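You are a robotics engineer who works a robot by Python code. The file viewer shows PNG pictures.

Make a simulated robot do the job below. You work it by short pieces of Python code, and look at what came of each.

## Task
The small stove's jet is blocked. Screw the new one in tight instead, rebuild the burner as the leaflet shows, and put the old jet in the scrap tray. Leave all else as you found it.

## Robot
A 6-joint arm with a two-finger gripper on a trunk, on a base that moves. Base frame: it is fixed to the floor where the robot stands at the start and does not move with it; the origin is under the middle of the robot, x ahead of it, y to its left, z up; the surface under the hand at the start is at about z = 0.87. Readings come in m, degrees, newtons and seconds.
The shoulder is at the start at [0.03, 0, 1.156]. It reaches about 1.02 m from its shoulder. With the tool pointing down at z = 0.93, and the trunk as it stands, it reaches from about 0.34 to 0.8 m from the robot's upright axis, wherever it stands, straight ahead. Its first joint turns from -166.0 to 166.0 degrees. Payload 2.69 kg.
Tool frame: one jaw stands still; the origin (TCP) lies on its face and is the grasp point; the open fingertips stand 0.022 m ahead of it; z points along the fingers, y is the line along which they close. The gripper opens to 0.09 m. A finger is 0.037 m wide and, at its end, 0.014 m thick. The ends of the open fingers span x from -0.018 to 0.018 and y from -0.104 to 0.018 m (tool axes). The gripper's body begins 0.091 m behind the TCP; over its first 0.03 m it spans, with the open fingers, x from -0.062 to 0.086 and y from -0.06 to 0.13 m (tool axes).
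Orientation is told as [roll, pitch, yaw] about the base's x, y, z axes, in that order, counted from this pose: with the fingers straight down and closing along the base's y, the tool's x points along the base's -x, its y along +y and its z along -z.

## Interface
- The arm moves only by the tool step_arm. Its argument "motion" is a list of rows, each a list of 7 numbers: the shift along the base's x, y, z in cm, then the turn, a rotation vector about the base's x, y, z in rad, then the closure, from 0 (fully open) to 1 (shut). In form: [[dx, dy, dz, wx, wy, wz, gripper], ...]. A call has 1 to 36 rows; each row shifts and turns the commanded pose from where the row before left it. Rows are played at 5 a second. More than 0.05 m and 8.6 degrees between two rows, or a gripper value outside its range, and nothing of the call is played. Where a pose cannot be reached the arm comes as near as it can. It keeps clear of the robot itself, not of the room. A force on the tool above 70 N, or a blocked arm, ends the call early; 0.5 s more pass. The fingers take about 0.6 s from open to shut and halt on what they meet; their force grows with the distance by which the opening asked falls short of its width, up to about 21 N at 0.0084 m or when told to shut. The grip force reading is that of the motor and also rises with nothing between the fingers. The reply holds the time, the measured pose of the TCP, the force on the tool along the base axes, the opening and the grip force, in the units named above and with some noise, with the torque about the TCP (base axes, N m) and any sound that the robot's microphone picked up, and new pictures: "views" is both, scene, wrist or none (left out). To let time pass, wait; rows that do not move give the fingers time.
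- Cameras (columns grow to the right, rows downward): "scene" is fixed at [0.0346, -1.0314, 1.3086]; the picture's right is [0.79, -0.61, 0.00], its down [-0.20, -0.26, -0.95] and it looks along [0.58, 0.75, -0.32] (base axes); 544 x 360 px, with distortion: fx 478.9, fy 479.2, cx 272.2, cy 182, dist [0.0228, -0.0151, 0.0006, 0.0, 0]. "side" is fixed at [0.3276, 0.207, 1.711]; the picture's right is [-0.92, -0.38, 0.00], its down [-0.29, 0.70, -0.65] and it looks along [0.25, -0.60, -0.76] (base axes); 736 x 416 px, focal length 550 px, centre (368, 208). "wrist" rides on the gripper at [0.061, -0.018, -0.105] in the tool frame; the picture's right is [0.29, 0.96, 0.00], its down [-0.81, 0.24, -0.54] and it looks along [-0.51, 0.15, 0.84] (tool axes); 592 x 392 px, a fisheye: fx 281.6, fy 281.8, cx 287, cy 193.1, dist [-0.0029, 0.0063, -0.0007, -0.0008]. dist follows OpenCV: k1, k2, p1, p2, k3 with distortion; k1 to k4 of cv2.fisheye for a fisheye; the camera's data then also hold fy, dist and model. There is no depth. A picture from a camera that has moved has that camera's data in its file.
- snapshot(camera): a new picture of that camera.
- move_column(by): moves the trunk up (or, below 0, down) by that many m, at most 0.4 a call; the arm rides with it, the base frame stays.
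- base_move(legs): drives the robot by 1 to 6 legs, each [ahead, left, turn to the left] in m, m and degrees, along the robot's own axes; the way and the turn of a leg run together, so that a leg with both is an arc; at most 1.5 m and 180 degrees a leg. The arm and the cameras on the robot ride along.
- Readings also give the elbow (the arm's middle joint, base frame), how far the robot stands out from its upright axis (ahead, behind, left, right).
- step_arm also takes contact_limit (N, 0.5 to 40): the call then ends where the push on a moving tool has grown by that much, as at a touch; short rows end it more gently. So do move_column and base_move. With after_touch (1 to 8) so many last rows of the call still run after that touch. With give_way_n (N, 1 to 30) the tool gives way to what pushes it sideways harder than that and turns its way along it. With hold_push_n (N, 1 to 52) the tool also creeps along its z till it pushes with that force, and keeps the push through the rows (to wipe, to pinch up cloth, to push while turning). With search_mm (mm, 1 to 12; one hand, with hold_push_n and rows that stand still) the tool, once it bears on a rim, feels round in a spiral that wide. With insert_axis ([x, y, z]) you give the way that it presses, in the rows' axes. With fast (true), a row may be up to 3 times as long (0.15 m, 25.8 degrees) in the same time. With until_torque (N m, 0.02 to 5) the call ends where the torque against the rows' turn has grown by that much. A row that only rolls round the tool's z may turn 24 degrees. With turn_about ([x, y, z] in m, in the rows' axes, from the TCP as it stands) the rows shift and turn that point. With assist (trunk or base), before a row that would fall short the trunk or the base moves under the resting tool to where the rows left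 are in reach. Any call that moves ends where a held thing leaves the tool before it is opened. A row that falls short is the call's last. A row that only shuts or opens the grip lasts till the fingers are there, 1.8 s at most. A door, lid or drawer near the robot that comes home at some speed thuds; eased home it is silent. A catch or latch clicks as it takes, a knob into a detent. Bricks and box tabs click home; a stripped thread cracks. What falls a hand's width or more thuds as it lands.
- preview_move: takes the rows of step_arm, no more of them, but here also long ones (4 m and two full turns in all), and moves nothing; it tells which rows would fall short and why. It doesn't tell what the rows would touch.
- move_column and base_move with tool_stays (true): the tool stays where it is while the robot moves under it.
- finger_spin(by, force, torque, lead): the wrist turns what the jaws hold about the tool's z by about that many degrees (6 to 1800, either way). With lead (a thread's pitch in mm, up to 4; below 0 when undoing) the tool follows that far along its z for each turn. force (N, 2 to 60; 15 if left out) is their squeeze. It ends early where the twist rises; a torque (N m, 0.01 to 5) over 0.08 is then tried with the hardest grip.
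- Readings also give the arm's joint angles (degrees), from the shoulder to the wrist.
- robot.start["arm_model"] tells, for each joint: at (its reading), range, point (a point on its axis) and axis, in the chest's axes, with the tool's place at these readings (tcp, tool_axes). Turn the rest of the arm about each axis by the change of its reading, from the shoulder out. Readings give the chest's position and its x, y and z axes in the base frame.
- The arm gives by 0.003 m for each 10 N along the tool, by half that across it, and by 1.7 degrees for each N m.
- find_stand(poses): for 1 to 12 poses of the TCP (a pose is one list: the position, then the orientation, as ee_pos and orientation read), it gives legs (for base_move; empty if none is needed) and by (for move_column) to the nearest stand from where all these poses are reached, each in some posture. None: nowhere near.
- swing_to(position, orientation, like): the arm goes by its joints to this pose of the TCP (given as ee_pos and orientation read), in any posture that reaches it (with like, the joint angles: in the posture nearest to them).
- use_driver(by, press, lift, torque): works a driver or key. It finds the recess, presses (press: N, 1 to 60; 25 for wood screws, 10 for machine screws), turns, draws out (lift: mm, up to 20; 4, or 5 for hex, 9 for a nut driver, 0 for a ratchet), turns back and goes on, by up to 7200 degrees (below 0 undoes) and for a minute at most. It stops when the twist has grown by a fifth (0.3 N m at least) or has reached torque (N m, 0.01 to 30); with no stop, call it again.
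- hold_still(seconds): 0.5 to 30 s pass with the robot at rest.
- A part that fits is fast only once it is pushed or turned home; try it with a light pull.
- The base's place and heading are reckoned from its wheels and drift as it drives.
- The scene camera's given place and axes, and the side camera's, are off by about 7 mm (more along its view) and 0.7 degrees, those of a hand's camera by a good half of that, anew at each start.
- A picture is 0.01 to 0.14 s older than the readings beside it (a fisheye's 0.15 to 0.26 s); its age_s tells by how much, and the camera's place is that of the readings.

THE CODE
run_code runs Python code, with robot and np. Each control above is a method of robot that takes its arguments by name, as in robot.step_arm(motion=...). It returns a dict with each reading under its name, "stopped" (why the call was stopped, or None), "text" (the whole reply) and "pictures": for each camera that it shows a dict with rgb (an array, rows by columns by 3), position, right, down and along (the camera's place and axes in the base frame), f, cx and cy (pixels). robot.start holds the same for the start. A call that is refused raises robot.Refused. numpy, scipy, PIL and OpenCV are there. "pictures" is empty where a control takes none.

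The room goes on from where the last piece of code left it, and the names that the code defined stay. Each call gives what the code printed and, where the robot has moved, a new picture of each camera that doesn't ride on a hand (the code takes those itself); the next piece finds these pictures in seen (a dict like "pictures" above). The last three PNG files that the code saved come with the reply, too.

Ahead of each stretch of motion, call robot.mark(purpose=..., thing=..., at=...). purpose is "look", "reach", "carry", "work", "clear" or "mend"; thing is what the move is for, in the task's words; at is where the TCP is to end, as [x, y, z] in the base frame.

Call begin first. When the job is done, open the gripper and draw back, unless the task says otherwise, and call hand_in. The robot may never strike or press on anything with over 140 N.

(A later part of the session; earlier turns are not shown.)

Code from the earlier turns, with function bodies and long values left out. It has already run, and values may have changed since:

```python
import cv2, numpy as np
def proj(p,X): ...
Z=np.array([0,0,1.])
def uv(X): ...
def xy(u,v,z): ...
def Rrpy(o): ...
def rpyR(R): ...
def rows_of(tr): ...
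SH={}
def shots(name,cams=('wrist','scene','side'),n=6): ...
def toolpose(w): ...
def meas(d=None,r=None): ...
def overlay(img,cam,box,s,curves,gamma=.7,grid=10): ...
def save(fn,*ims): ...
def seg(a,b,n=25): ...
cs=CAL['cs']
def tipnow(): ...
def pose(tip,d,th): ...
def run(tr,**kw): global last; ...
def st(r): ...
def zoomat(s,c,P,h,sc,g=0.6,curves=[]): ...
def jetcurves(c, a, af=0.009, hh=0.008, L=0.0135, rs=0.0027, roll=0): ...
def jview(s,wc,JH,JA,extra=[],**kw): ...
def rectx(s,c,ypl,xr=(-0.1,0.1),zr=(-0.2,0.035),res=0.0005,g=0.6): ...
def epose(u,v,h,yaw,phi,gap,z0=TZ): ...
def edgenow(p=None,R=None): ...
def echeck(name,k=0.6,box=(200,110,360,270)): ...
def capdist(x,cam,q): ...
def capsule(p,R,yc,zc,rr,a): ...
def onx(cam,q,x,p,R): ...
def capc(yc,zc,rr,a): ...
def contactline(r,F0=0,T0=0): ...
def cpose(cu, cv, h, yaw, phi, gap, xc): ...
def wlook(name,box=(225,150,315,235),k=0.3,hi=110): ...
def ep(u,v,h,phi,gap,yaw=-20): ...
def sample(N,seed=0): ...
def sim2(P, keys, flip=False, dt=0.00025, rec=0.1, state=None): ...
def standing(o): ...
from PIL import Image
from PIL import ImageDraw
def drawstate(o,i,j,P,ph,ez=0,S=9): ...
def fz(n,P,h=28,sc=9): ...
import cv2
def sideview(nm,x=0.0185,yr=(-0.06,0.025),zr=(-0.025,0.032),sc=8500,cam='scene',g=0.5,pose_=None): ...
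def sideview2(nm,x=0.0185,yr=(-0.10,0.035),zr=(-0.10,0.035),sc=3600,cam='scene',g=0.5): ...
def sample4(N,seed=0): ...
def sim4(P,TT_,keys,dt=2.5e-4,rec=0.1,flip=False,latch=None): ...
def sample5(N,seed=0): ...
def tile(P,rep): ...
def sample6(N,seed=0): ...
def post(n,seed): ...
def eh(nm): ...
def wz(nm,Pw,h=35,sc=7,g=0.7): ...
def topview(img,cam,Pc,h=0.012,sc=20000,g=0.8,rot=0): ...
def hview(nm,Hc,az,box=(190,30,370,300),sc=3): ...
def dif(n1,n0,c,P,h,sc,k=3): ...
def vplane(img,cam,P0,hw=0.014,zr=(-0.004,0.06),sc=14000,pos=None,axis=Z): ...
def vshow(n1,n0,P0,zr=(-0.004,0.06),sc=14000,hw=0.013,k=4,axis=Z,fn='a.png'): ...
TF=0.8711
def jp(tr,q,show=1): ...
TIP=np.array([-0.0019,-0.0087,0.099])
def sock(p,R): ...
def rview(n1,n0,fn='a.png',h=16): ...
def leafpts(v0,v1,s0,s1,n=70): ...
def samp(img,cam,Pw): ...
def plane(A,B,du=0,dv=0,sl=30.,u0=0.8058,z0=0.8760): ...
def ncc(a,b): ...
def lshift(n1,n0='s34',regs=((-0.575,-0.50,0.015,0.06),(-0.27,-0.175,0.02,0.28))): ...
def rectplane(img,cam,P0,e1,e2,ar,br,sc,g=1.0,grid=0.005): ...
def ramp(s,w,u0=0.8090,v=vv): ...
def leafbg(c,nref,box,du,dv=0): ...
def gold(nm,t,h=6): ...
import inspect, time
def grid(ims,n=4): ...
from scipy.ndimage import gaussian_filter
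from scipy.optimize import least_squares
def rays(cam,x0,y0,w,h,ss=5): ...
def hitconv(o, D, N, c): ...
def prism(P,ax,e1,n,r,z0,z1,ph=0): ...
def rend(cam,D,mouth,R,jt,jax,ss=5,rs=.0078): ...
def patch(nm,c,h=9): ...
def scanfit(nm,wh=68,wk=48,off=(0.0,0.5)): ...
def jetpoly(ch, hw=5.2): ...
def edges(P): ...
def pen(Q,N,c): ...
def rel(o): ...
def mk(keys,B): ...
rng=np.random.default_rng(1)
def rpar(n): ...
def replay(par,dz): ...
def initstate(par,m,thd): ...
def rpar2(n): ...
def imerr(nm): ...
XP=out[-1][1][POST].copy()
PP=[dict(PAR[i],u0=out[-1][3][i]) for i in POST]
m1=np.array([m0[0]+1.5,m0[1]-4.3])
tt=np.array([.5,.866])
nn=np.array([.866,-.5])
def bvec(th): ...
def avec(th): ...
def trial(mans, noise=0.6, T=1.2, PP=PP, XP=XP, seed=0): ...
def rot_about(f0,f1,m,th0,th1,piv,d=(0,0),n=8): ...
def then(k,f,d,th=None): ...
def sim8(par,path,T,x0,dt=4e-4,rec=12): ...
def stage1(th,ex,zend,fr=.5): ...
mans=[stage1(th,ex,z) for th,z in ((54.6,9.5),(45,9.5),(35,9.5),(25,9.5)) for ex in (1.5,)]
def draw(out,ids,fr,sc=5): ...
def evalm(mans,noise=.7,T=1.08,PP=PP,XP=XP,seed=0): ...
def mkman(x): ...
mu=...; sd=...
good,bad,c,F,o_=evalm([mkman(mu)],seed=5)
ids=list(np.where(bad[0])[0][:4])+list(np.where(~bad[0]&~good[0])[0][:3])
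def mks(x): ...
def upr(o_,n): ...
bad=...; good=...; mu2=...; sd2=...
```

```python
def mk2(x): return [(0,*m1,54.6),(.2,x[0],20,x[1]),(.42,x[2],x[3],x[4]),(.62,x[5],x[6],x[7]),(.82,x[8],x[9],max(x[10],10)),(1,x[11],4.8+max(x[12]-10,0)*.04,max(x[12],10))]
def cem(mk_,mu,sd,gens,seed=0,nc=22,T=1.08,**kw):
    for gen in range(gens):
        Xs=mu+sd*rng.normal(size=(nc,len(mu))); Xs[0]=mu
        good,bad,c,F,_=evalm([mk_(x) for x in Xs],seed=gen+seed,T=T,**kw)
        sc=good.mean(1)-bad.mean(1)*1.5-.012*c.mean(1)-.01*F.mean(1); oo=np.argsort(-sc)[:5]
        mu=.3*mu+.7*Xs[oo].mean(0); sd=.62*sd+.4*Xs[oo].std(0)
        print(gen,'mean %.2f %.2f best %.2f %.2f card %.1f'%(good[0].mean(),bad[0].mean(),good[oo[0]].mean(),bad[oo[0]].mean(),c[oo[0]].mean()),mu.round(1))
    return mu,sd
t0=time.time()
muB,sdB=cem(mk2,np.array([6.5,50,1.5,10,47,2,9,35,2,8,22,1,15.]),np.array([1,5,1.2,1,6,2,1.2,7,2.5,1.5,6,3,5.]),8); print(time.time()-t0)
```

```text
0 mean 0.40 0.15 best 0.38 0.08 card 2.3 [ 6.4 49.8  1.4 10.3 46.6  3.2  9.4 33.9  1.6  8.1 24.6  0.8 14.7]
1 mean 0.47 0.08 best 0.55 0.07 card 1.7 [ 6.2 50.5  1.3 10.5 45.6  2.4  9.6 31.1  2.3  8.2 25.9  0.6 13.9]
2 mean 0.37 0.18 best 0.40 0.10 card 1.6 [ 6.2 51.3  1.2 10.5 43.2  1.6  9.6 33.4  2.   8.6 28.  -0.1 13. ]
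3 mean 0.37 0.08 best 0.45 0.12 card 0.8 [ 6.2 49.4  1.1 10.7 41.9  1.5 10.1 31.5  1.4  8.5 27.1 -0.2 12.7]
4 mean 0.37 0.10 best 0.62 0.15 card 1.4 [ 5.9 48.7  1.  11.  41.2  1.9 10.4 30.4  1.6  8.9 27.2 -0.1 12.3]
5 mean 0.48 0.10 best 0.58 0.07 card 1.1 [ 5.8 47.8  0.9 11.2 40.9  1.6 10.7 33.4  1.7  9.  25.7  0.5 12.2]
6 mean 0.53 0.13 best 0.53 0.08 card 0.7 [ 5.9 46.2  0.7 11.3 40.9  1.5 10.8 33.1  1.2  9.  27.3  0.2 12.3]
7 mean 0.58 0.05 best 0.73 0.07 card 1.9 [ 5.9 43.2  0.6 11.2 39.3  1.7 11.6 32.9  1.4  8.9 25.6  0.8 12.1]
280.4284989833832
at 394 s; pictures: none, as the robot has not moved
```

```python
def st1(th,ex,zend,ex2):
    k=[(0,*m1,54.6),(.12,*(m1+nn*ex*.7-tt*1.5),54.6)]
    k+=rot_about(.13,.5,m1+nn*ex*.7-tt*1.5,54.6,th,-5.6,nn*ex*.3-tt*8,4); s_=(k[-1][2]-zend)/.866
    return then(k,1,-tt*s_+np.array([ex2,0]))
cfg=[(th,ex,z,e2) for th in (54.6,47,40,34) for ex in (1.5,2.5) for z in (10.5,) for e2 in (0,1.,2.)]
mans=[st1(*c_) for c_ in cfg]
good,bad,c,F,o_=evalm(mans,noise=.8,T=.72,seed=3)
X=o_[-1][1].reshape(-1,60,3); R_=np.array(rel(o_[-1])).T.reshape(-1,60,3)
for k,c_ in enumerate(cfg):
    a=np.degrees(X[k,:,2]); lost=np.hypot(R_[k,:,0],R_[k,:,1])>15
    print(c_,np.round(mans[k][-1][1:3],1),'lost',lost.sum(),'neg',((a<-10)&~lost).sum(),'flat',((a>50)&~lost).sum(),'tilt',np.percentile(a,[10,25,50,75,90]).round(0),'card %.1f'%c[k].mean())
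```

```text
(54.6, 1.5, 10.5, 0) [-0.1 10.5] lost 0 neg 1 flat 7 tilt [ 8. 16. 23. 29. 50.] card 0.5
(54.6, 1.5, 10.5, 1.0) [ 0.9 10.5] lost 0 neg 1 flat 9 tilt [ 1. 15. 20. 28. 56.] card 0.9
(54.6, 1.5, 10.5, 2.0) [ 1.9 10.5] lost 0 neg 0 flat 9 tilt [-2. 15. 19. 29. 60.] card 1.4
(54.6, 2.5, 10.5, 0) [ 1.  10.5] lost 0 neg 3 flat 5 tilt [-4. 13. 20. 29. 35.] card 1.2
(54.6, 2.5, 10.5, 1.0) [ 2.  10.5] lost 0 neg 2 flat 5 tilt [-3. 14. 19. 27. 38.] card 1.8
(54.6, 2.5, 10.5, 2.0) [ 3.  10.5] lost 0 neg 3 flat 5 tilt [-4. 11. 18. 26. 34.] card 2.4
(47, 1.5, 10.5, 0) [ 0.7 10.5] lost 0 neg 3 flat 6 tilt [-2. 16. 20. 26. 49.] card 0.5
(47, 1.5, 10.5, 1.0) [ 1.7 10.5] lost 0 neg 7 flat 8 tilt [-11.  10.  19.  23.  53.] card 0.9
(47, 1.5, 10.5, 2.0) [ 2.7 10.5] lost 0 neg 7 flat 8 tilt [-10.   7.  15.  22.  57.] card 1.4
(47, 2.5, 10.5, 0) [ 1.9 10.5] lost 0 neg 8 flat 4 tilt [-11.   7.  17.  23.  31.] card 1.3
(47, 2.5, 10.5, 1.0) [ 2.9 10.5] lost 0 neg 6 flat 4 tilt [-10.   6.  14.  22.  30.] card 1.8
(47, 2.5, 10.5, 2.0) [ 3.9 10.5] lost 0 neg 5 flat 4 tilt [-10.   5.  14.  22.  26.] card 2.4
(40, 1.5, 10.5, 0) [ 1.5 10.5] lost 0 neg 4 flat 5 tilt [-3.  0. 16. 22. 46.] card 0.5
(40, 1.5, 10.5, 1.0) [ 2.5 10.5] lost 0 neg 4 flat 6 tilt [-4.  0.  8. 19. 50.] card 0.9
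(40, 1.5, 10.5, 2.0) [ 3.5 10.5] lost 0 neg 4 flat 6 tilt [-4. -1.  5. 17. 45.] card 1.5
(40, 2.5, 10.5, 0) [ 2.6 10.5] lost 0 neg 5 flat 3 tilt [-5. -2.  8. 20. 24.] card 1.3
(40, 2.5, 10.5, 1.0) [ 3.6 10.5] lost 0 neg 5 flat 4 tilt [-5. -1.  5. 18. 22.] card 1.8
(40, 2.5, 10.5, 2.0) [ 4.6 10.5] lost 0 neg 5 flat 4 tilt [-5. -2.  4. 15. 21.] card 2.5
(34, 1.5, 10.5, 0) [ 2.1 10.5] lost 0 neg 6 flat 3 tilt [-10.  -6.   1.  19.  39.] card 0.6
(34, 1.5, 10.5, 1.0) [ 3.1 10.5] lost 0 neg 5 flat 3 tilt [-10.  -5.  -1.   8.  46.] card 1.0
(34, 1.5, 10.5, 2.0) [ 4.1 10.5] lost 0 neg 5 flat 3 tilt [-10.  -6.  -1.  10.  46.] card 1.7
(34, 2.5, 10.5, 0) [ 3.3 10.5] lost 0 neg 8 flat 1 tilt [-11.  -7.  -2.   6.  24.] card 1.3
(34, 2.5, 10.5, 1.0) [ 4.3 10.5] lost 0 neg 7 flat 1 tilt [-11.  -6.  -2.   4.  16.] card 1.9
(34, 2.5, 10.5, 2.0) [ 5.3 10.5] lost 0 neg 7 flat 1 tilt [-11.  -6.  -2.   7.  17.] card 2.7
at 394 s; pictures: none, as the robot has not moved
```

```python
k=st1(50,1.7,10.5,.5); print(np.round(k,1))
t0_=uv(tipnow()); print(t0_)
def path2d(k,n,base_sim,base_uv,v=None,d=-13.7):
    K=np.array(k); x=(1-np.cos(np.linspace(0,np.pi,n+1)[1:]))/2*.6+.4*np.arange(1,n+1)/n
    L=np.r_[0,np.cumsum(np.maximum(np.hypot(np.diff(K[:,1]),np.diff(K[:,2])),abs(np.diff(K[:,3]))*.5))+1e-6*np.arange(1,len(K))]; out=[]
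    for s in x*L[-1]:
        u_,z_,th=[np.interp(s,L,K[:,j]) for j in (1,2,3)]
        out.append(pose(xy(base_uv[0]+(u_-base_sim[0])/1000,base_uv[1] if v is None else v,base_uv[2]+(z_-base_sim[1])/1000),d,th))
    return out
tr=path2d(k,12,m1,t0_)
print(np.round(rows_of(tr),3)[:3]); print(robot.preview_move(motion=rows_of(tr))['text'][:300])
robot.mark(purpose='mend',thing='new jet',at=[float(a) for a in tr[-1][0]])
r=run(tr,contact_limit=3)
d=shots('s110',n=16); p,R=meas(d); t=p+R@TIP; print(uv(t),rpyR(R),(t[2]-TF)*1000); lshift('s110')
save('b.png',zoomat('s110','scene',t,16,22,0.9,sock(p,R)),zoomat('s110','side',t,12,29,0.9,sock(p,R)))
```

```text
[[ 0.   8.6 28.5 54.6]
 [ 0.1  8.9 26.7 54.6]
 [ 0.1  8.9 26.7 54.6]
 [ 0.3  7.8 24.2 53.1]
 [ 0.4  6.7 21.7 51.5]
 [ 0.5  5.6 19.2 50. ]
 [ 1.   1.1 10.5 50. ]]
[ 0.8221 -0.478   0.8996]
[[ 0.012 -0.003 -0.085  0.     0.     0.     1.   ]
 [ 0.02  -0.005 -0.107  0.     0.002  0.     1.   ]
 [ 0.039 -0.01  -0.028  0.004  0.015 -0.     1.   ]]
every row is in reach
t 397.3 pos [0.6095, -0.6372, 0.9499] ori [49.8, -0.1, -103.7] F [0.7, 0.0, -1.3] T [0.01, -0.01, 0.01] gap 0.0171 gf 20.5 J [46.5, 49.8, 0.0, 94.6, 109.6, 26.2, -44.5] stop None
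   > joints allow a turn about the tool's z of: [210.0, -130.0]
   cmd [ 0.6105 -0.6389  0.9519] [  50.     0.  -103.7] err mm [-0.976   1.6601 -1.9826]
[ 0.8137 -0.4775  0.88  ] [  49.8189   -0.1125 -103.6905] 8.901221364073342
s110 (-0.575, -0.5, 0.015, 0.06) [('scene', np.float64(13.9), np.float32(0.962)), ('side', np.float64(13.9), np.float32(0.982))]
s110 (-0.27, -0.175, 0.02, 0.28) [('scene', np.float64(3.6), np.float32(0.474)), ('side', np.float64(4.6), np.float32(0.934))]
at 397 s; pictures: scene, side, b.png
```

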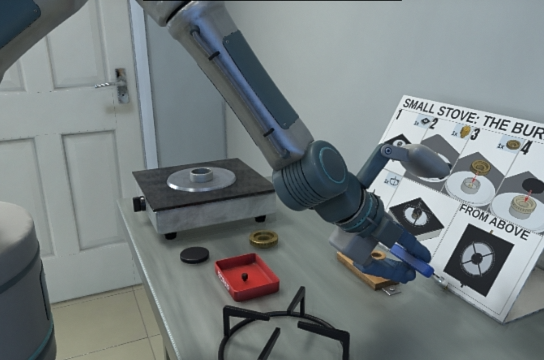

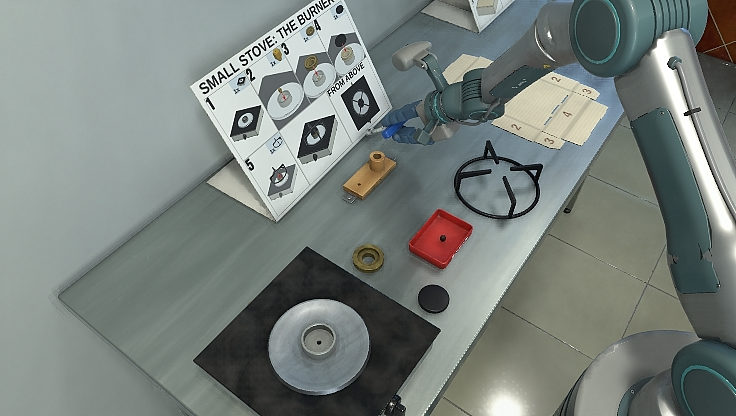

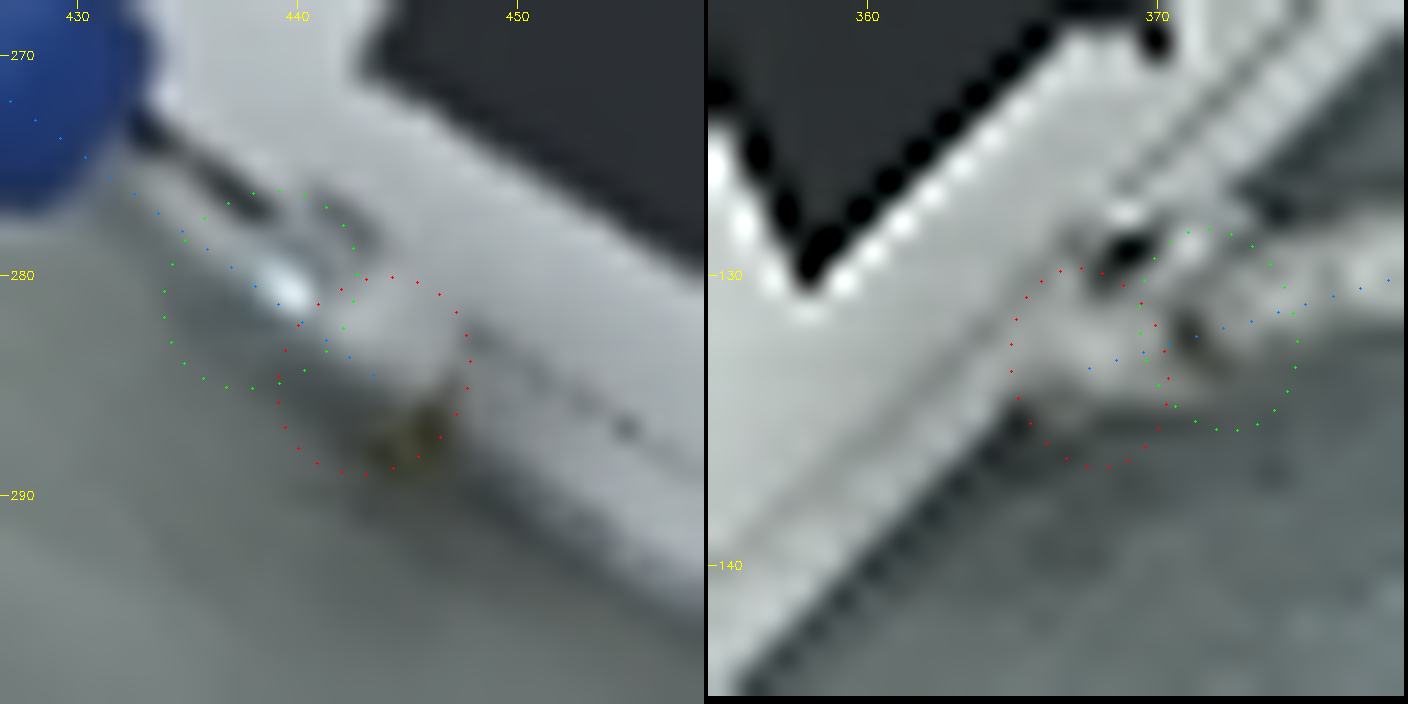

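```python
d=shots('s111',n=24); p,R=meas(d); t=p+R@TIP; print(uv(t),rpyR(R),(t[2]-TF)*1000, 'wrist only',uv(toolpose(d['wrist'])[0]+toolpose(d['wrist'])[1]@TIP),d['wrist']['sd'])
for nm in ['s107','s109','s111']:
    w=SH[nm]['wrist']; p1,R1=toolpose(w); r=SH[nm]['r']; print(nm,'cam',uv(p1+R1@TIP).round(4),'ee',uv(np.array(r['ee_pos'])+Rrpy(r['orientation'])@TIP).round(4),'cmd',uv(SH[nm]['cmd'][0]+SH[nm]['cmd'][1]@TIP).round(4))
ims=[]
for nm in ['s107','s109','s111']:
    p,R=meas(SH[nm]); t=p+R@TIP
    ims.append(np.vstack([zoomat(nm,'scene',t-R[:,2]*.02,20,11,0.9,sock(p,R)),zoomat(nm,'side',t-R[:,2]*.02,20,11,0.9,sock(p,R))]))
save('a.png',*ims)
nm='s111'; p,R=meas(SH[nm]); t=p+R@TIP
for c in ('scene','side'):
    q=proj(cs[c],t)[0]; x0,y0=int(q[0])-6,int(q[1])-5; im=SH[nm][c]['rgb'].astype(int)
    print(nm,q.round(1),np.arange(x0,x0+14))
    for y in range(y0,y0+13): print(y,' '.join('%3d'%a for a in im[y,x0:x0+14].mean(1)),' | ',' '.join('%3d'%a for a in (im[y,x0:x0+14,0]-im[y,x0:x0+14,2])))
```

```text
[ 0.8137 -0.4775  0.88  ] [  49.8189   -0.1125 -103.6905] 8.901221364073564 wrist only [ 0.8143 -0.4782  0.8806] [0. 0. 0.]
s107 cam [ 0.8181 -0.4788  0.9042] ee [ 0.8201 -0.4775  0.9036] cmd [ 0.8201 -0.478   0.9039]
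s109 cam [ 0.8201 -0.4782  0.9005] ee [ 0.8212 -0.4765  0.8987] cmd [ 0.8221 -0.478   0.8996]
s111 cam [ 0.8143 -0.4782  0.8806] ee [ 0.8131 -0.4767  0.8794] cmd [ 0.8147 -0.478   0.8816]
s111 [443.5 284.6] [437 438 439 440 441 442 443 444 445 446 447 448 449 450]
279 146 150 141 118 119 128 110 132 152 158 162 161 165 170  |  -14 -17 -19 -18 -15 -12 -11 -10 -11 -12 -12 -12 -12 -13
280 118 145 194 177 118 129 139 158 157 155 156 155 159 166  |  -15 -21 -24 -21 -17 -13 -11 -10 -11 -11 -11 -11 -12 -13
281  87 109 178 228 147 146 162 169 161 150 149 147 152 157  |  -15 -19 -23 -22 -17 -12 -10 -10 -10 -10 -10 -10 -11 -12
282  80  83 101 137 140 166 176 165 154 149 139 123 140 149  |  -12 -15 -18 -18 -15 -12 -11 -11 -10 -10 -10  -9 -10 -11
283  86  88  90  97 112 143 157 155 152 149 135 100 109 133  |  -10 -11 -13 -13 -12 -11 -10 -10  -9  -9  -8  -9 -10 -11
284  84  84  78  78  84 101 121 131 138 144 121 116 114 116  |   -9  -9 -10 -10 -10  -9 -10 -10  -9  -6  -6  -7  -9 -10
285  91  80  72  69  69  73  84  97 115 117  89 112 118 124  |   -8  -8  -8  -8  -8  -9  -9  -8  -5  -2  -2  -5  -9 -10
286  96  89  81  69  63  61  63  68  81  62  78 109 112 121  |   -7  -8  -8  -8  -8  -7  -6  -2   1   4   2  -5  -9 -10
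287  97  94  90  80  69  59  59  63  57  41  62  96 112 123  |   -7  -6  -7  -7  -6  -5  -1   4   8  10   3  -5  -9 -10
288  99  96  93  89  78  62  53  42  56  45  56  75  93 113  |   -7  -7  -7  -6  -5  -3   1   6  11  10   3  -5  -9 -10
289  99  95  92  88  84  74  65  51  50  54  57  64  71  87  |   -7  -6  -6  -6  -6  -4  -1   3   7   5   0  -6  -8 -10
290  98  96  93  84  79  74  64  61  60  59  58  53  56  75  |   -7  -7  -6  -6  -6  -5  -4  -2   0  -1  -3  -6  -8  -9
291  97  96  95  94  90  81  67  65  65  65  63  61  55  57  |   -7  -7  -6  -6  -7  -6  -6  -4  -4  -4  -5  -5  -7  -8
s111 [367.7 133.2] [361 362 363 364 365 366 367 368 369 370 371 372 373 374]
128 232 190 175 169 169 169 144 150 205 112 140 144 126  36  |   -6  -6  -7  -6  -7  -6  -6  -6  -5  -6  -8  -9  -9  -8
129 185 168 164 163 160 149  99  97   4  77 199 129  85 121  |   -6  -6  -6  -7  -6  -5  -4  -5  -5  -6  -7  -7  -7  -5
130 176 171 168 168 141 121 144  53  73 146 125 109 143 134  |   -6  -6  -6  -6  -6  -4  -4  -4  -5  -6  -7  -6  -5  -5
131 169 162 162 156 132 145 145 114 130 118  94 123 132 174  |   -6  -6  -5  -6  -5  -5  -4  -4  -5  -5  -4  -4  -4  -5
132 165 160 152 121 150 151 167 170 153 138  44 103 136 112  |   -6  -5  -5  -6  -6  -5  -5  -5  -4  -3  -1  -2  -4  -5
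133 159 143 125 157 148 134 145 171 146 121  79  68  92  85  |   -6  -5  -5  -5  -5  -4  -4  -5  -5  -2   0  -1  -3  -6
134 147 129 145 158 111  96  95 123 117 121 111  87  83  81  |   -6  -6  -6  -6  -4  -3  -4  -5  -4  -4  -1  -2  -5  -7
135 130 154 154 140  36  67  91  64  58  62  65  72  76  72  |   -6  -7  -7  -8  -5  -3  -3  -5  -5  -6  -6  -6  -7  -9
136 145 155 141  47  44  55  53  70  73  76  78  77  79  76  |   -6  -8  -9  -8  -6  -4  -5  -6  -7  -8  -7  -8  -9 -10
137 161 130  48  54  47  56  68  71  63  73  79  82  81  69  |   -8  -9  -8  -7  -7  -6  -7  -8  -8  -9  -9  -9  -9 -10
138 139  50  56  62  78  85  68  72  71  74  85  92  93  95  |   -8  -8  -8  -7  -7  -7  -7  -7  -8  -8  -9 -10 -10 -11
139  56  57  64  78  81  71  73  76  88  97  98  91  93  96  |   -9  -8  -8  -7  -7  -7  -7  -9  -9  -9  -9 -10 -10 -10
140  62  65  80  79  81  72  73  74  96  93  97  92  94  94  |   -8  -8  -8  -7  -8  -8  -8  -9  -9  -9 -10 -10 -10 -10
at 397 s; pictures: a.png
```

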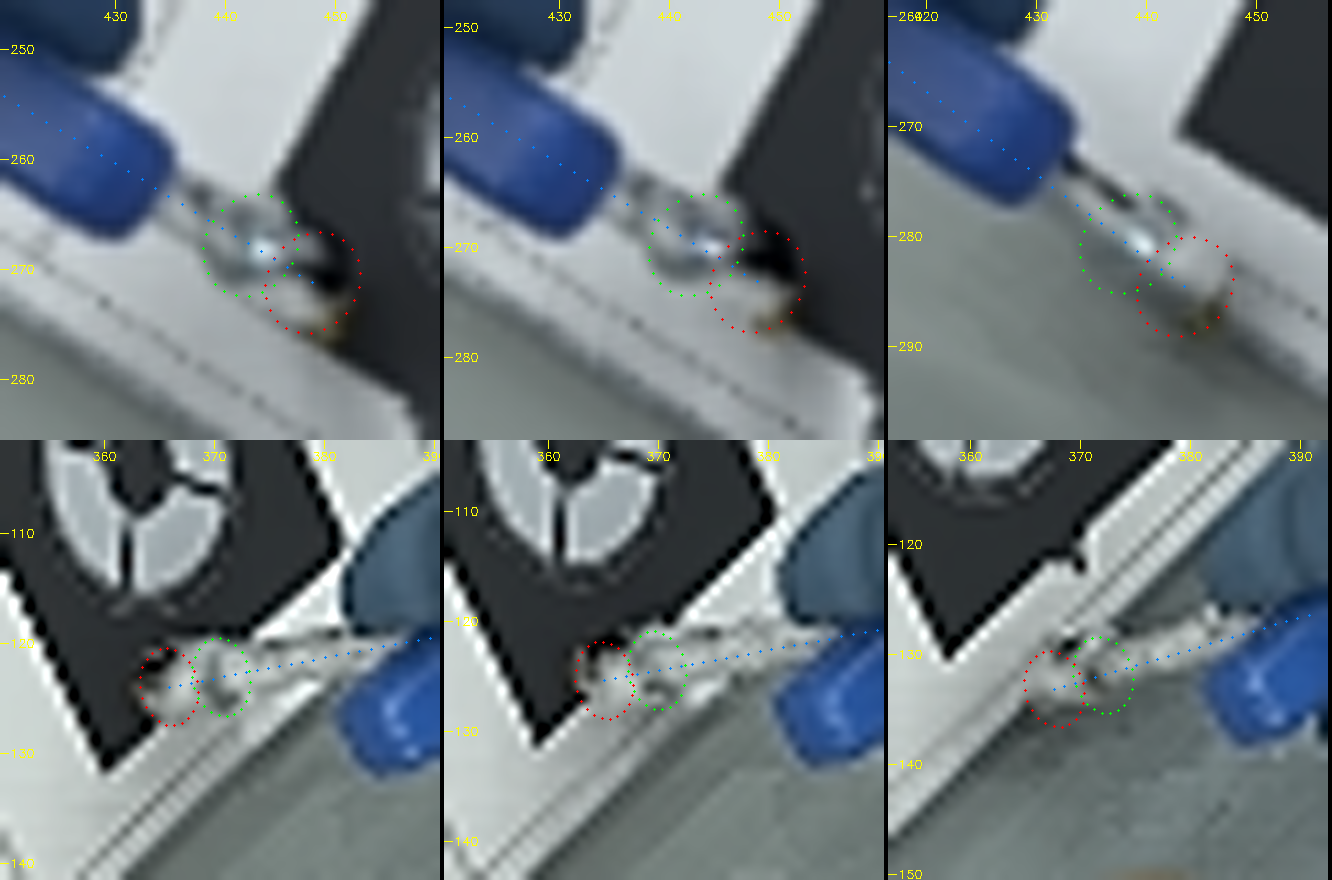

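```python
def rbox_cov(cam,D,p,R,c,h,rr,ss=3):
    # soft silhouette of a rounded box by minimum sdf along the ray
    o=R.T@(cam['position']-p)-c; Dl=D@R; t0=-(Dl@o); ts=np.linspace(-.06,.06,61); 
    P=o+Dl[...,None,:]*(t0[...,None,None]+ts[:,None]); q=abs(P)-(h-rr)
    sd=np.linalg.norm(np.maximum(q,0),axis=-1)+np.minimum(q.max(-1),0)-rr
    return sd.min(-1)
ims=[]
for nm in ['s103','s105','s107','s109','s111']:
    p,R=SH[nm]['cmd']; P=p+R@np.array([-0.0019,-0.0087,0.012]); row=[]
    for c in ('scene','side'):
        im=SH[nm][c]['rgb'].astype(float); g=np.clip((im[...,2]-im[...,0])*2.5,0,255).astype(np.uint8); q=proj(cs[c],P)[0].astype(int)
        bx=[seg(np.array([-.0019+sx*.04,-.0087,0.012]),np.array([-.0019,-.0087,0.012]))@R.T+p for sx in (1,-1)]
        row.append(overlay(np.dstack([g]*3),cs[c],(q[0]-34,q[1]-34,q[0]+34,q[1]+34),4,bx,1,20))
    ims.append(np.vstack(row))
save('a.png',*ims)
```

```text
at 397 s; pictures: a.png
```

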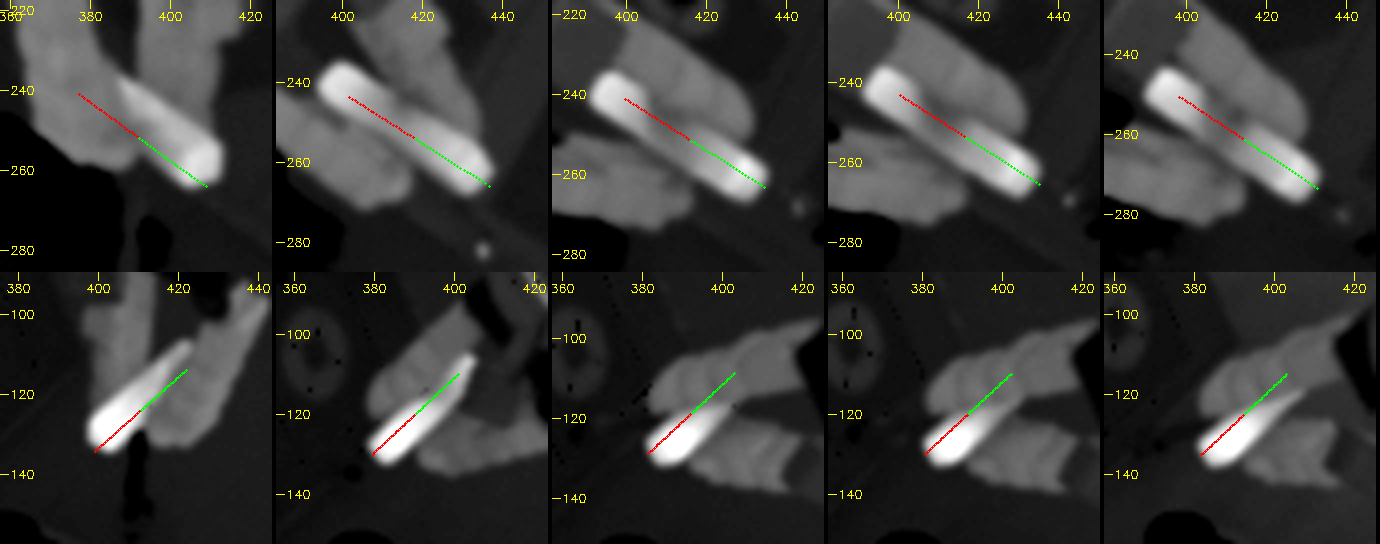

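```python
from scipy.ndimage import map_coordinates
from scipy.spatial import ConvexHull
def hpts(nm,c,hp=(0.04,0.0087,0.009,0.002)):
    p,R=SH[nm]['cmd']; im=SH[nm][c]['rgb'].astype(float); g=im[...,2]-im[...,0]; cen=p+R@np.array([-.0019,-.0087,hp[3]])
    sgn=np.sign((SH[nm][c]['position']-cen)@R[:,0]); e=proj(cs[c],cen+R[:,0]*sgn*.033)[0]; c0=proj(cs[c],cen)[0]; a0_=np.arctan2(*(e-c0)[::-1]); out=[]
    for a in a0_+np.radians(np.arange(-130,131,10)):
        rr=np.arange(0,16,.1); xs,ys=e[0]+rr*np.cos(a),e[1]+rr*np.sin(a); pr=map_coordinates(g,[ys,xs],order=1); gr=np.gradient(gaussian_filter(pr,3)); i=gr.argmin()
        if i<25 or i>125: continue
        hi,lo=pr[i-24],pr[i+28]
        if lo>22 or hi<60: continue
        j=np.where(pr[i-24:]<(hi+lo)/2)[0][0]+i-24; out.append((xs[j],ys[j]))
    return np.array(out)
def hres(pts,c,p,R,hp):
    h=np.array(hp[:3]); rr=hp[4]; cen=np.array([-.0019+hp[5],-.0087,hp[3]]); cor=np.array([[i,j,k] for i in(-1,1) for j in(-1,1) for k in(-1,1)])*(h-rr)
    W_=(cor+cen)@R.T+p; q=proj(cs[c],W_); hull=q[ConvexHull(q).vertices]; dist=np.linalg.norm(W_-cs[c]['position'],axis=1).min()
    a=hull; b=np.roll(hull,-1,0); ab=b-a; tq=np.clip(((pts[:,None]-a)*ab).sum(-1)/(ab**2).sum(-1),0,1); dd=np.linalg.norm(pts[:,None]-a-tq[...,None]*ab,axis=-1).min(1)
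    return dd-rr*cs[c]['f']/dist
names=['s102','s103','s104','s105','s107','s109','s111']; HP={(n,c):hpts(n,c) for n in names for c in ('scene','side')}
print({k:len(v) for k,v in HP.items()})
def allres(x):
    out=[]
    for i,n in enumerate(names):
        p,R=SH[n]['cmd']; dl=x[8+3*i:11+3*i]/1000
        for c in ('scene','side'):
            pts=HP[n,c]
            if len(pts): out.append(hres(pts+(x[6:8] if c=='side' else 0),c,p+dl+x[-3:]/1000,R,x[:6]/1000))
        out.append(dl*1000*.15)
    out.append((x[:6]-[40,8.7,9,2,4,0])*[.1,.3,.1,.05,.1,.1]); out.append(x[6:8]*.2); out.append(x[-3:]*.05)
    return np.concatenate(out)
r=least_squares(allres,np.r_[40,8.7,9,2,4,0,0,0,np.zeros(3*len(names)+3)],loss='soft_l1',f_scale=.3); HX=r.x; print(HX[:8].round(2),'common',uv(HX[-3:]).round(2),'rms',np.sqrt(np.mean(r.fun**2)))
for i,n in enumerate(names):
    p,R=SH[n]['cmd']; pm,Rm=meas(SH[n]); o_h=np.array([-.0019,-.0087,.002]); print(n,'seen-cmd',uv(HX[8+3*i:11+3*i]).round(1),'meas-cmd handle',uv((pm+Rm@o_h-p-R@o_h)*1000).round(1),'tip',uv((pm+Rm@TIP-p-R@TIP)*1000).round(1),'ee',uv((np.array(SH[n]['r']['ee_pos'])-p)*1000).round(1))
```

```text
{('s102', 'scene'): 21, ('s102', 'side'): 23, ('s103', 'scene'): 22, ('s103', 'side'): 24, ('s104', 'scene'): 22, ('s104', 'side'): 20, ('s105', 'scene'): 21, ('s105', 'side'): 21, ('s107', 'scene'): 23, ('s107', 'side'): 20, ('s109', 'scene'): 24, ('s109', 'side'): 20, ('s111', 'scene'): 23, ('s111', 'side'): 20}
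[43.18  8.49  9.42  2.69  6.02 -0.07  0.09  0.41] common [-1.78 -0.08 -0.14] rms 0.16673902406321398
s102 seen-cmd [ 0.2 -0.4  0.4] meas-cmd handle [0.1 0.4 0.4] tip [0.2 0.2 0.4] ee [-0.9  0.9 -0.3]
s103 seen-cmd [-0.9 -0.8  0.7] meas-cmd handle [-0.8 -0.6  0.8] tip [-0.7 -0.7  0.8] ee [-1.7 -0.4  1.1]
s104 seen-cmd [ 0.3 -0.2 -0.2] meas-cmd handle [-0.2  0.2 -0.4] tip [-0.2  0.1 -0.4] ee [-0.9  0.8 -0.6]
s105 seen-cmd [-0.5  0.7 -0.3] meas-cmd handle [-1.4  1.3 -1. ] tip [-1.4  1.2 -1. ] ee [-2.1  1.8 -2.2]
s107 seen-cmd [ 0.5  0.  -0.5] meas-cmd handle [-1.   0.1 -0. ] tip [-1.  -0.1 -0. ] ee [-0.1  0.5 -0.5]
s109 seen-cmd [-0.3  0.3  0.5] meas-cmd handle [-1.5  0.8 -0.1] tip [-1.5  0.7 -0. ] ee [-1.   1.5 -1.1]
s111 seen-cmd [ 0.4  0.4 -0.6] meas-cmd handle [-0.8  0.6 -1.3] tip [-1.   0.5 -1.6] ee [-1.3  1.4 -2. ]
at 397 s; pictures: none, as the robot has not moved
```

```python
def seenpose(nm,prior=.15):
    p,R=SH[nm]['cmd']; pts={c:hpts(nm,c) for c in ('scene','side')}
    f=lambda x:np.concatenate([hres(pts[c]+(HX[6:8] if c=='side' else 0),c,p+(x+HX[-3:])/1000,R,HX[:6]/1000) for c in pts if len(pts[c])]+[x*prior])
    r=least_squares(f,np.zeros(3),loss='soft_l1',f_scale=.3); print(nm,'n',[len(v) for v in pts.values()],'seen-cmd uvz',uv(r.x).round(1),'rms %.2f'%np.sqrt(np.mean(r.fun**2)))
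    return p+r.x/1000,R
def jetscan(nm,phs=(-10,0,10,20,30,40,50),cam='scene',show=True):
    p,R=seenpose(nm); m=p+R@TIP+HX[-3:]/1000; q=proj(cs[cam],m)[0]; x0,y0=int(q[0])-8,int(q[1])-6; im=SH[nm][cam]['rgb'].astype(float)[y0:y0+16,x0:x0+16]
    D=rays(cs[cam],x0,y0,16,16,4); y=im[...,0]-im[...,2]; L=im.mean(-1); bg=gaussian_filter(np.clip(-5.5-5*(L-40)/110,-11,-5),1.15); msk=np.zeros((16,16),bool); msk[6:15,5:15]=1; yy=(y-bg)[msk]
    a=R[:,2]; b=np.cross(np.cross(a,-Z),a); b/=np.linalg.norm(b); res=[]
    for ph in phs:
        jax=a*np.cos(np.radians(ph))+b*np.sin(np.radians(ph)); best=None
        for top in np.arange(-9.5,.1,.5):
            for dn in np.arange(-5,3,.5):
                jt=m+(a*top+b*dn+jax*13.3)/1000
                H,K,S=rend(cs[cam],D,m,R,jt,jax,4); g=gaussian_filter(H*60+K*48,1.17)[msk]
                if g.max()<1: continue
                k=np.clip(g@yy/(g@g),0.6,1.3); e=np.sqrt(np.mean((k*g-yy)**2))
                if best is None or e<best[0]: best=(e,top,dn,k,(jt-m)@a*1000,(jt-m)@b*1000,(jt[2]-TF)*1000-2.75*np.hypot(*jax[:2]),H+K,S)
        print(nm,'droop',ph,'rms %.2f top %.1f dn %.1f k %.2f  p %.1f delta %.1f  low z %.1f'%best[:7]); res.append(best)
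    b_=min(res,key=lambda r:r[0]); up=lambda A:cv2.resize(A,None,fx=22,fy=22,interpolation=cv2.INTER_NEAREST)
    return np.hstack([up(np.clip(im*1.5,0,255).astype(np.uint8)),up((np.dstack([b_[7],b_[7]*.8,b_[8]*(1-b_[7])*.6])*255).astype(np.uint8))])
A1=jetscan('s109',(10,20,30,40)); A2=jetscan('s111')
Image.fromarray(np.vstack([A1,A2])).save('a.png')
```

```text
s109 n [24, 20] seen-cmd uvz [-0.3  0.3  0.5] rms 0.15
s109 droop 10 rms 3.11 top -4.0 dn 1.5 k 1.25  p 9.1 delta 3.8  low z 18.5
s109 droop 20 rms 3.23 top -3.5 dn -0.5 k 1.30  p 9.0 delta 4.0  low z 18.8
s109 droop 30 rms 3.08 top -2.5 dn -2.0 k 1.27  p 9.0 delta 4.6  low z 18.7
s109 droop 40 rms 2.95 top -1.5 dn -3.5 k 1.29  p 8.7 delta 5.0  low z 19.0
s111 n [23, 20] seen-cmd uvz [ 0.4  0.4 -0.6] rms 0.15
s111 droop -10 rms 3.15 top -3.0 dn 2.5 k 0.93  p 10.1 delta 0.2  low z 0.7
s111 droop 0 rms 2.33 top -4.5 dn 2.5 k 1.30  p 8.8 delta 2.5  low z 0.1
s111 droop 10 rms 2.53 top -4.0 dn 0.5 k 1.30  p 9.1 delta 2.8  low z -0.0
s111 droop 20 rms 2.42 top -3.5 dn -1.5 k 1.30  p 9.0 delta 3.0  low z 0.3
s111 droop 30 rms 2.27 top -2.5 dn -3.0 k 1.20  p 9.0 delta 3.7  low z 0.2
s111 droop 40 rms 2.21 top -2.0 dn -4.5 k 1.30  p 8.2 delta 4.0  low z 0.9
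s111 droop 50 rms 2.36 top -1.0 dn -5.0 k 1.29  p 7.5 delta 5.2  low z 0.9
at 397 s; pictures: a.png
```

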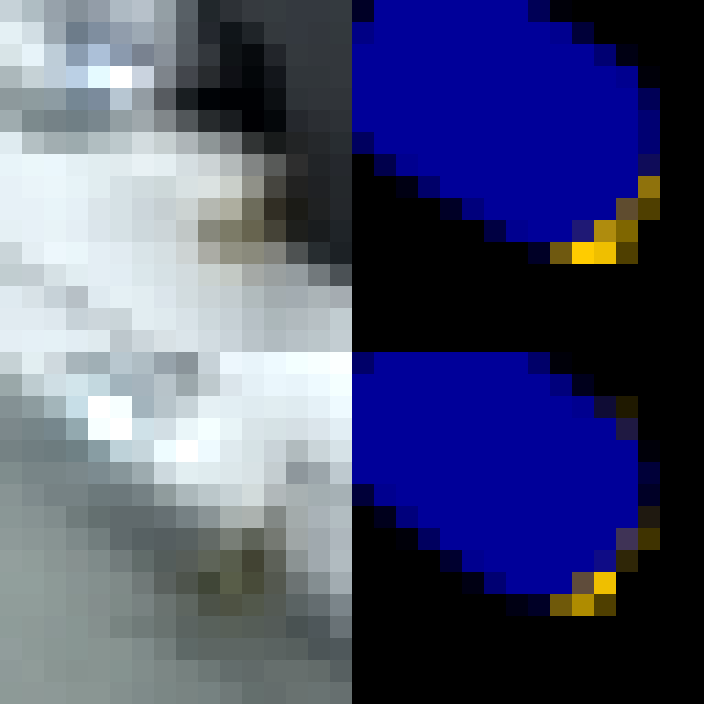

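```python
def lshift(n1,n0='s34',regs=((-0.575,-0.50,0.015,0.06),(-0.56,-0.46,0.10,0.25),(-0.27,-0.175,0.02,0.28))):
    res=[]
    for reg in regs:
        A,B=leafpts(*reg); out=[]
        for c in ('scene','side'):
            ref=samp(SH[n0][c]['rgb'],cs[c],plane(A,B)); ds=np.arange(-3,40,.1)/1000
            sc=[ncc(ref,samp(SH[n1][c]['rgb'],cs[c],plane(A,B,d))) for d in ds]; out.append((c,float(round(ds[np.argmax(sc)]*1000,1)),float(round(max(sc),2))))
        print(n1,reg,out); res.append(out)
    return res
lshift('s109'); lshift('s111')
# ensemble after stage 1
PP3=[dict(p,tc=float(rng.choice([.02,.02,.5]))) for p in PP*6]; XP3=np.tile(XP,(6,1))
good,bad,c,F,o_=evalm([st1(50,2.6,9.9,.7)],noise=.4,T=.72,PP=PP3,XP=XP3,seed=8)
R_=np.array(rel(o_[-1])).T; print(np.percentile(R_,[10,30,50,70,90],axis=0).round(1),np.percentile(c,[10,50,90]).round(1),o_[-1][2].mean(0).round(1))
ok=np.where((abs(R_[:,0]-8.7)<1.1)&(abs(R_[:,1]-3.1)<1.1))[0]; print(len(ok))
Image.fromarray(np.vstack([np.hstack([draw(o_,[i],[-1],5) for i in ok[k*9:k*9+9]]) for k in range(2)])).save('a.png')
```

```text
s109 (-0.575, -0.5, 0.015, 0.06) [('scene', 11.9, 0.9900000095367432), ('side', 10.8, 0.9800000190734863)]
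s109 (-0.56, -0.46, 0.1, 0.25) [('scene', 8.9, 0.8899999856948853), ('side', 10.5, 0.9800000190734863)]
s109 (-0.27, -0.175, 0.02, 0.28) [('scene', 3.2, 0.5699999928474426), ('side', 3.3, 0.9599999785423279)]
s111 (-0.575, -0.5, 0.015, 0.06) [('scene', 16.1, 0.9900000095367432), ('side', 14.7, 0.9900000095367432)]
s111 (-0.56, -0.46, 0.1, 0.25) [('scene', 12.4, 0.8399999737739563), ('side', 14.7, 0.9700000286102295)]
s111 (-0.27, -0.175, 0.02, 0.28) [('scene', 3.6, 0.4699999988079071), ('side', 4.6, 0.9300000071525574)]
[[ 4.5  2.8 15.2]
 [ 8.1  4.1 27.7]
 [ 9.2  4.5 30.5]
 [ 9.5  5.  35.2]
 [ 9.9  7.2 57.8]] [0.  1.8 2.8] [ 2.  10.3 50. ]
53
at 397 s; pictures: a.png
```

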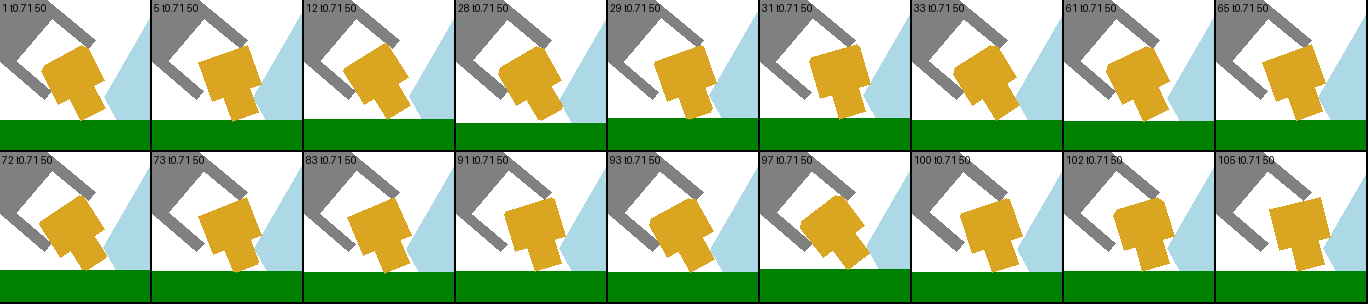

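```python
# direct ensemble for the present state: jet tip on the table, leaning on / near the lower lip
m2=np.array([0.,9.9])
def ens2(n):
    P=[];X=[]
    while len(P)<n:
        p=dict(W=rng.uniform(10.8,12.0),ch=rng.choice([0.02,0.5,1.0]),mus=rng.choice([0.15,0.22,0.3,0.45,0.7,1.0]),muc=(m:=rng.uniform(.25,1.0)),mut=m,dep=rng.uniform(8.8,9.8),ph=rng.uniform(8,36),l=rng.uniform(3.5,8.2),tc=float(rng.choice([.02,.02,.5])),eh=rng.uniform(3.5,5.5))
        mz=m2+[0,rng.normal(0,.6)]; x=initstate([p],mz,50.)[0]
        if p['bad']: continue
        ja=np.array([np.sin(x[2]),-np.cos(x[2])]); jb=np.array([np.cos(x[2]),np.sin(x[2])]); Pl=np.vstack(jetpoly(p['ch']))-[5.28,0]; Pw=x[:2]+Pl[:,:1]*ja+Pl[:,1:]*jb
        if not -.2<Pw[:,1].min()<.5: continue
        # card just touching
        dense=np.vstack([np.linspace(Pw[i],Pw[j],12) for i,j in ((2,3),(3,7),(7,8),(8,9))]); dz=dense[:,1]-p['eh']
        p['u0']=float((dense[:,0]-np.where(dz>0,dz*.577,-dz*.563)).max())+rng.uniform(0,.4); p['mz']=mz[1]-m2[1]
        P.append(p);X.append(x)
    return P,np.array(X)
P4,X4=ens2(64); print(np.percentile([[p['u0'],p['ph'],p['l']] for p in P4],[10,50,90],axis=0).round(1))
def evalm(mans,noise=.55,T=1.08,PP=PP,XP=XP,seed=0,thr=7):
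    r_=np.random.default_rng(seed); n=len(PP); ts=np.linspace(0,1,201)
    Kk=np.stack([np.stack([np.interp(ts,np.array(m)[:,0],np.array(m)[:,j]) for j in (1,2,3)],1) for m in mans]); Kk=np.repeat(Kk,n,0)
    e1=np.tile(r_.normal(0,noise,(n,2)),(len(mans),1)); e2=np.tile(r_.normal(0,noise*.7,(n,2)),(len(mans),1))
    Kk[:,:,:2]+=e1[:,None,:]*np.clip(ts/.08,0,1)[None,:,None]+e2[:,None,:]*np.clip(ts*1.5,0,1)[None,:,None]; Kk[:,:,1]+=np.array([p.get('mz',0) for p in PP*len(mans)])[:,None]
    def path(t):
        x=min(t/T*200,199.999); i=int(x); return Kk[:,i]+(Kk[:,i+1]-Kk[:,i])*(x-i)
    o_=sim8(PP*len(mans),path,T,np.tile(XP,(len(mans),1)),rec=18); R_=np.array(rel(o_[-1])).T; c=(o_[-1][3]-np.array([p['u0'] for p in PP*len(mans)])).reshape(-1,n)
    good=((R_[:,0]<thr)&(abs(R_[:,2])<18)&(abs(R_[:,1])<3.2)).reshape(-1,n); bad=((np.hypot(R_[:,0],R_[:,1])>16)|(abs(R_[:,2])>50)).reshape(-1,n); F=o_[-1][7].reshape(-1,n)
    return good,bad,c,F,o_
def mk3(x): return [(0,*m2,50),(.3,x[0],x[1],x[2]),(.6,x[3],x[4],max(x[5],10)),(1,x[6],4.6+max(x[7]-10,0)*.04,max(x[7],10))]
t0=time.time()
muC,sdC=cem(mk3,np.array([-1,11.2,36,-1.2,11.8,22,1,20.]),np.array([1,1,6,1.3,1.2,6,2,6.]),9,nc=20,T=.72,PP=P4,XP=X4); print(time.time()-t0)
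```

```text
[[ 5.7  9.9  3.9]
 [ 7.  14.1  5.1]
 [ 8.  23.   6. ]]
0 mean 0.36 0.55 best 0.81 0.00 card 0.0 [-1.1 11.1 36.7 -0.4 11.2 25.7  1.6 22.6]
1 mean 0.91 0.08 best 0.92 0.06 card 3.5 [-1.  11.1 35.8 -0.  11.  28.9  2.4 22.4]
2 mean 0.95 0.03 best 0.97 0.00 card 1.8 [-0.8 11.1 37.2  0.1 10.8 31.   2.4 22.3]
3 mean 0.97 0.00 best 0.98 0.00 card 0.8 [-0.4 10.9 38.   0.2 11.1 34.9  2.7 23.9]
4 mean 0.98 0.02 best 0.97 0.00 card 0.1 [-0.1 11.  37.   0.4 11.  36.9  2.4 25.5]
5 mean 0.97 0.00 best 0.98 0.00 card 1.1 [ 0.1 10.9 37.1  0.4 11.1 38.3  2.3 25. ]
6 mean 0.98 0.00 best 1.00 0.00 card 0.4 [-0.2 11.  37.7  0.4 11.3 38.8  2.6 25.8]
7 mean 1.00 0.00 best 1.00 0.00 card 0.3 [-0.3 10.8 37.6  0.5 11.1 39.6  2.6 26.5]
8 mean 0.97 0.00 best 0.98 0.00 card 0.4 [-0.2 10.6 37.8  0.5 11.1 36.9  3.  27.5]
227.3861219882965
at 397 s; pictures: none, as the robot has not moved
```

```python
R_=np.array(rel(o_[-1])).T; ok=np.where((abs(R_[:,0]-8.7)<1.3)&(abs(R_[:,1]-3.4)<1.2))[0]; ok=rng.choice(ok,40,replace=False)
P5=[dict(PP3[i],u0=o_[-1][3][i]-o_[-1][2][i,0],mz=o_[-1][2][i,1]-9.9) for i in ok]; X5=o_[-1][1][ok].copy(); X5[:,0]-=o_[-1][2][ok,0]
g_,b_,c,F,_=evalm([mk3(muC)],T=.72,PP=P5,XP=X5); print(g_.mean(),b_.mean())
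P6=P5+P4[:24]; X6=np.vstack([X5,X4[:24]])
def mk4(x): return [(0,*m2,50),(.25,x[0],x[1],x[2]),(.5,x[3],x[4],max(x[5],10)),(.72,x[6],x[7],max(x[8],10)),(1,x[9],4.6+max(x[10]-10,0)*.04,max(x[10],10))]
muD,sdD=cem(mk4,np.array([-.2,10.8,40,.3,11.2,31,1.2,9.5,25,2.5,24.]),np.array([1,1,5,1.3,1.2,6,1.5,1.5,6,2,6.]),9,nc=20,T=.81,PP=P6,XP=X6)
```

```text
0.575 0.025
0 mean 0.67 0.02 best 0.73 0.00 card 0.4 [-0.2 10.6 40.9  0.6 11.5 32.3  1.8  9.5 22.8  2.2 23.7]
1 mean 0.81 0.02 best 0.86 0.02 card 2.0 [-0.1 10.7 43.3  1.  11.6 32.6  2.   9.3 21.   2.  24.8]
2 mean 0.77 0.05 best 0.81 0.05 card 0.8 [-0.1 10.7 43.5  0.9 11.7 33.4  2.   9.  19.4  2.  23.2]
3 mean 0.83 0.00 best 0.91 0.00 card 1.4 [-0.5 10.7 42.4  0.8 11.9 35.4  2.4  9.1 19.8  2.7 19.3]
4 mean 0.80 0.03 best 0.91 0.00 card 0.6 [-0.6 10.9 42.6  1.  11.8 37.4  3.4  8.8 18.5  2.6 19. ]
5 mean 0.88 0.00 best 0.97 0.02 card 3.0 [-0.9 10.9 42.9  0.9 12.  37.7  3.6  8.6 19.   2.7 19.4]
6 mean 0.92 0.02 best 0.92 0.02 card 1.4 [-0.9 11.2 43.6  0.8 12.  37.9  3.5  9.1 18.4  2.9 19.9]
7 mean 0.91 0.02 best 0.91 0.00 card 1.4 [-1.  11.4 43.7  1.1 12.1 38.1  3.9  8.6 18.7  3.  19.7]
8 mean 0.92 0.02 best 0.94 0.02 card 2.4 [-1.  11.3 43.9  1.2 12.1 38.1  3.7  8.5 17.5  3.2 18.7]
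at 397 s; pictures: none, as the robot has not moved
```

```python
R_=np.array(rel(o_[-1])).T; ok=np.where((abs(R_[:,0]-8.7)<1.4)&(abs(R_[:,1]-3.5)<1.3))[0]; ok=rng.choice(ok,90)
P7=[dict(PP3[i],u0=o_[-1][3][i]-o_[-1][2][i,0],mz=o_[-1][2][i,1]-9.9) for i in ok]; X7=o_[-1][1][ok].copy(); X7[:,0]-=o_[-1][2][ok,0]
Pn,Xn=ens2(60); P7+=Pn; X7=np.vstack([X7,Xn])
V_=[muD,[-.8,11.2,43,1,12,35,3.4,8.6,19,3.4,19],[-.5,11.2,43,1,11.8,34,3,8.8,22,3.6,20],[-1,11.3,44,.8,12.1,38,3.5,8.5,20,4.2,20],[-1,11.3,44,1.2,12.1,38,4.2,8.5,18,4.5,18],[-1,11.3,44,.6,12.1,36,2.8,8.5,18,2.8,18],[0,11,44,1.4,11.6,36,3.7,8.5,18,3.5,18]]
g_,b_,c,F,o3=evalm([mk4(x) for x in V_],T=1.08,PP=P7,XP=X7,seed=77)
for k in range(len(V_)): print(k,g_[k,:90].mean().round(2),g_[k,90:].mean().round(2),b_[k].mean().round(2),c[k].mean().round(1),np.percentile(F[k],90).round(1))
ids=[0,1,2,3]+list(np.where(~g_[0])[0][:4])
Image.fromarray(draw(o3,ids,[0,4,7,9,11,12,13,15,18],5)).save('a.png')
```

```text
0 0.84 0.97 0.03 2.1 4.0
1 0.83 0.97 0.04 2.3 5.1
2 0.79 0.97 0.03 2.3 6.2
3 0.86 0.98 0.03 2.9 2.8
4 0.84 0.98 0.01 3.4 3.9
5 0.87 0.97 0.03 1.9 4.5
6 0.76 0.98 0.03 2.5 6.5
at 397 s; pictures: a.png
```

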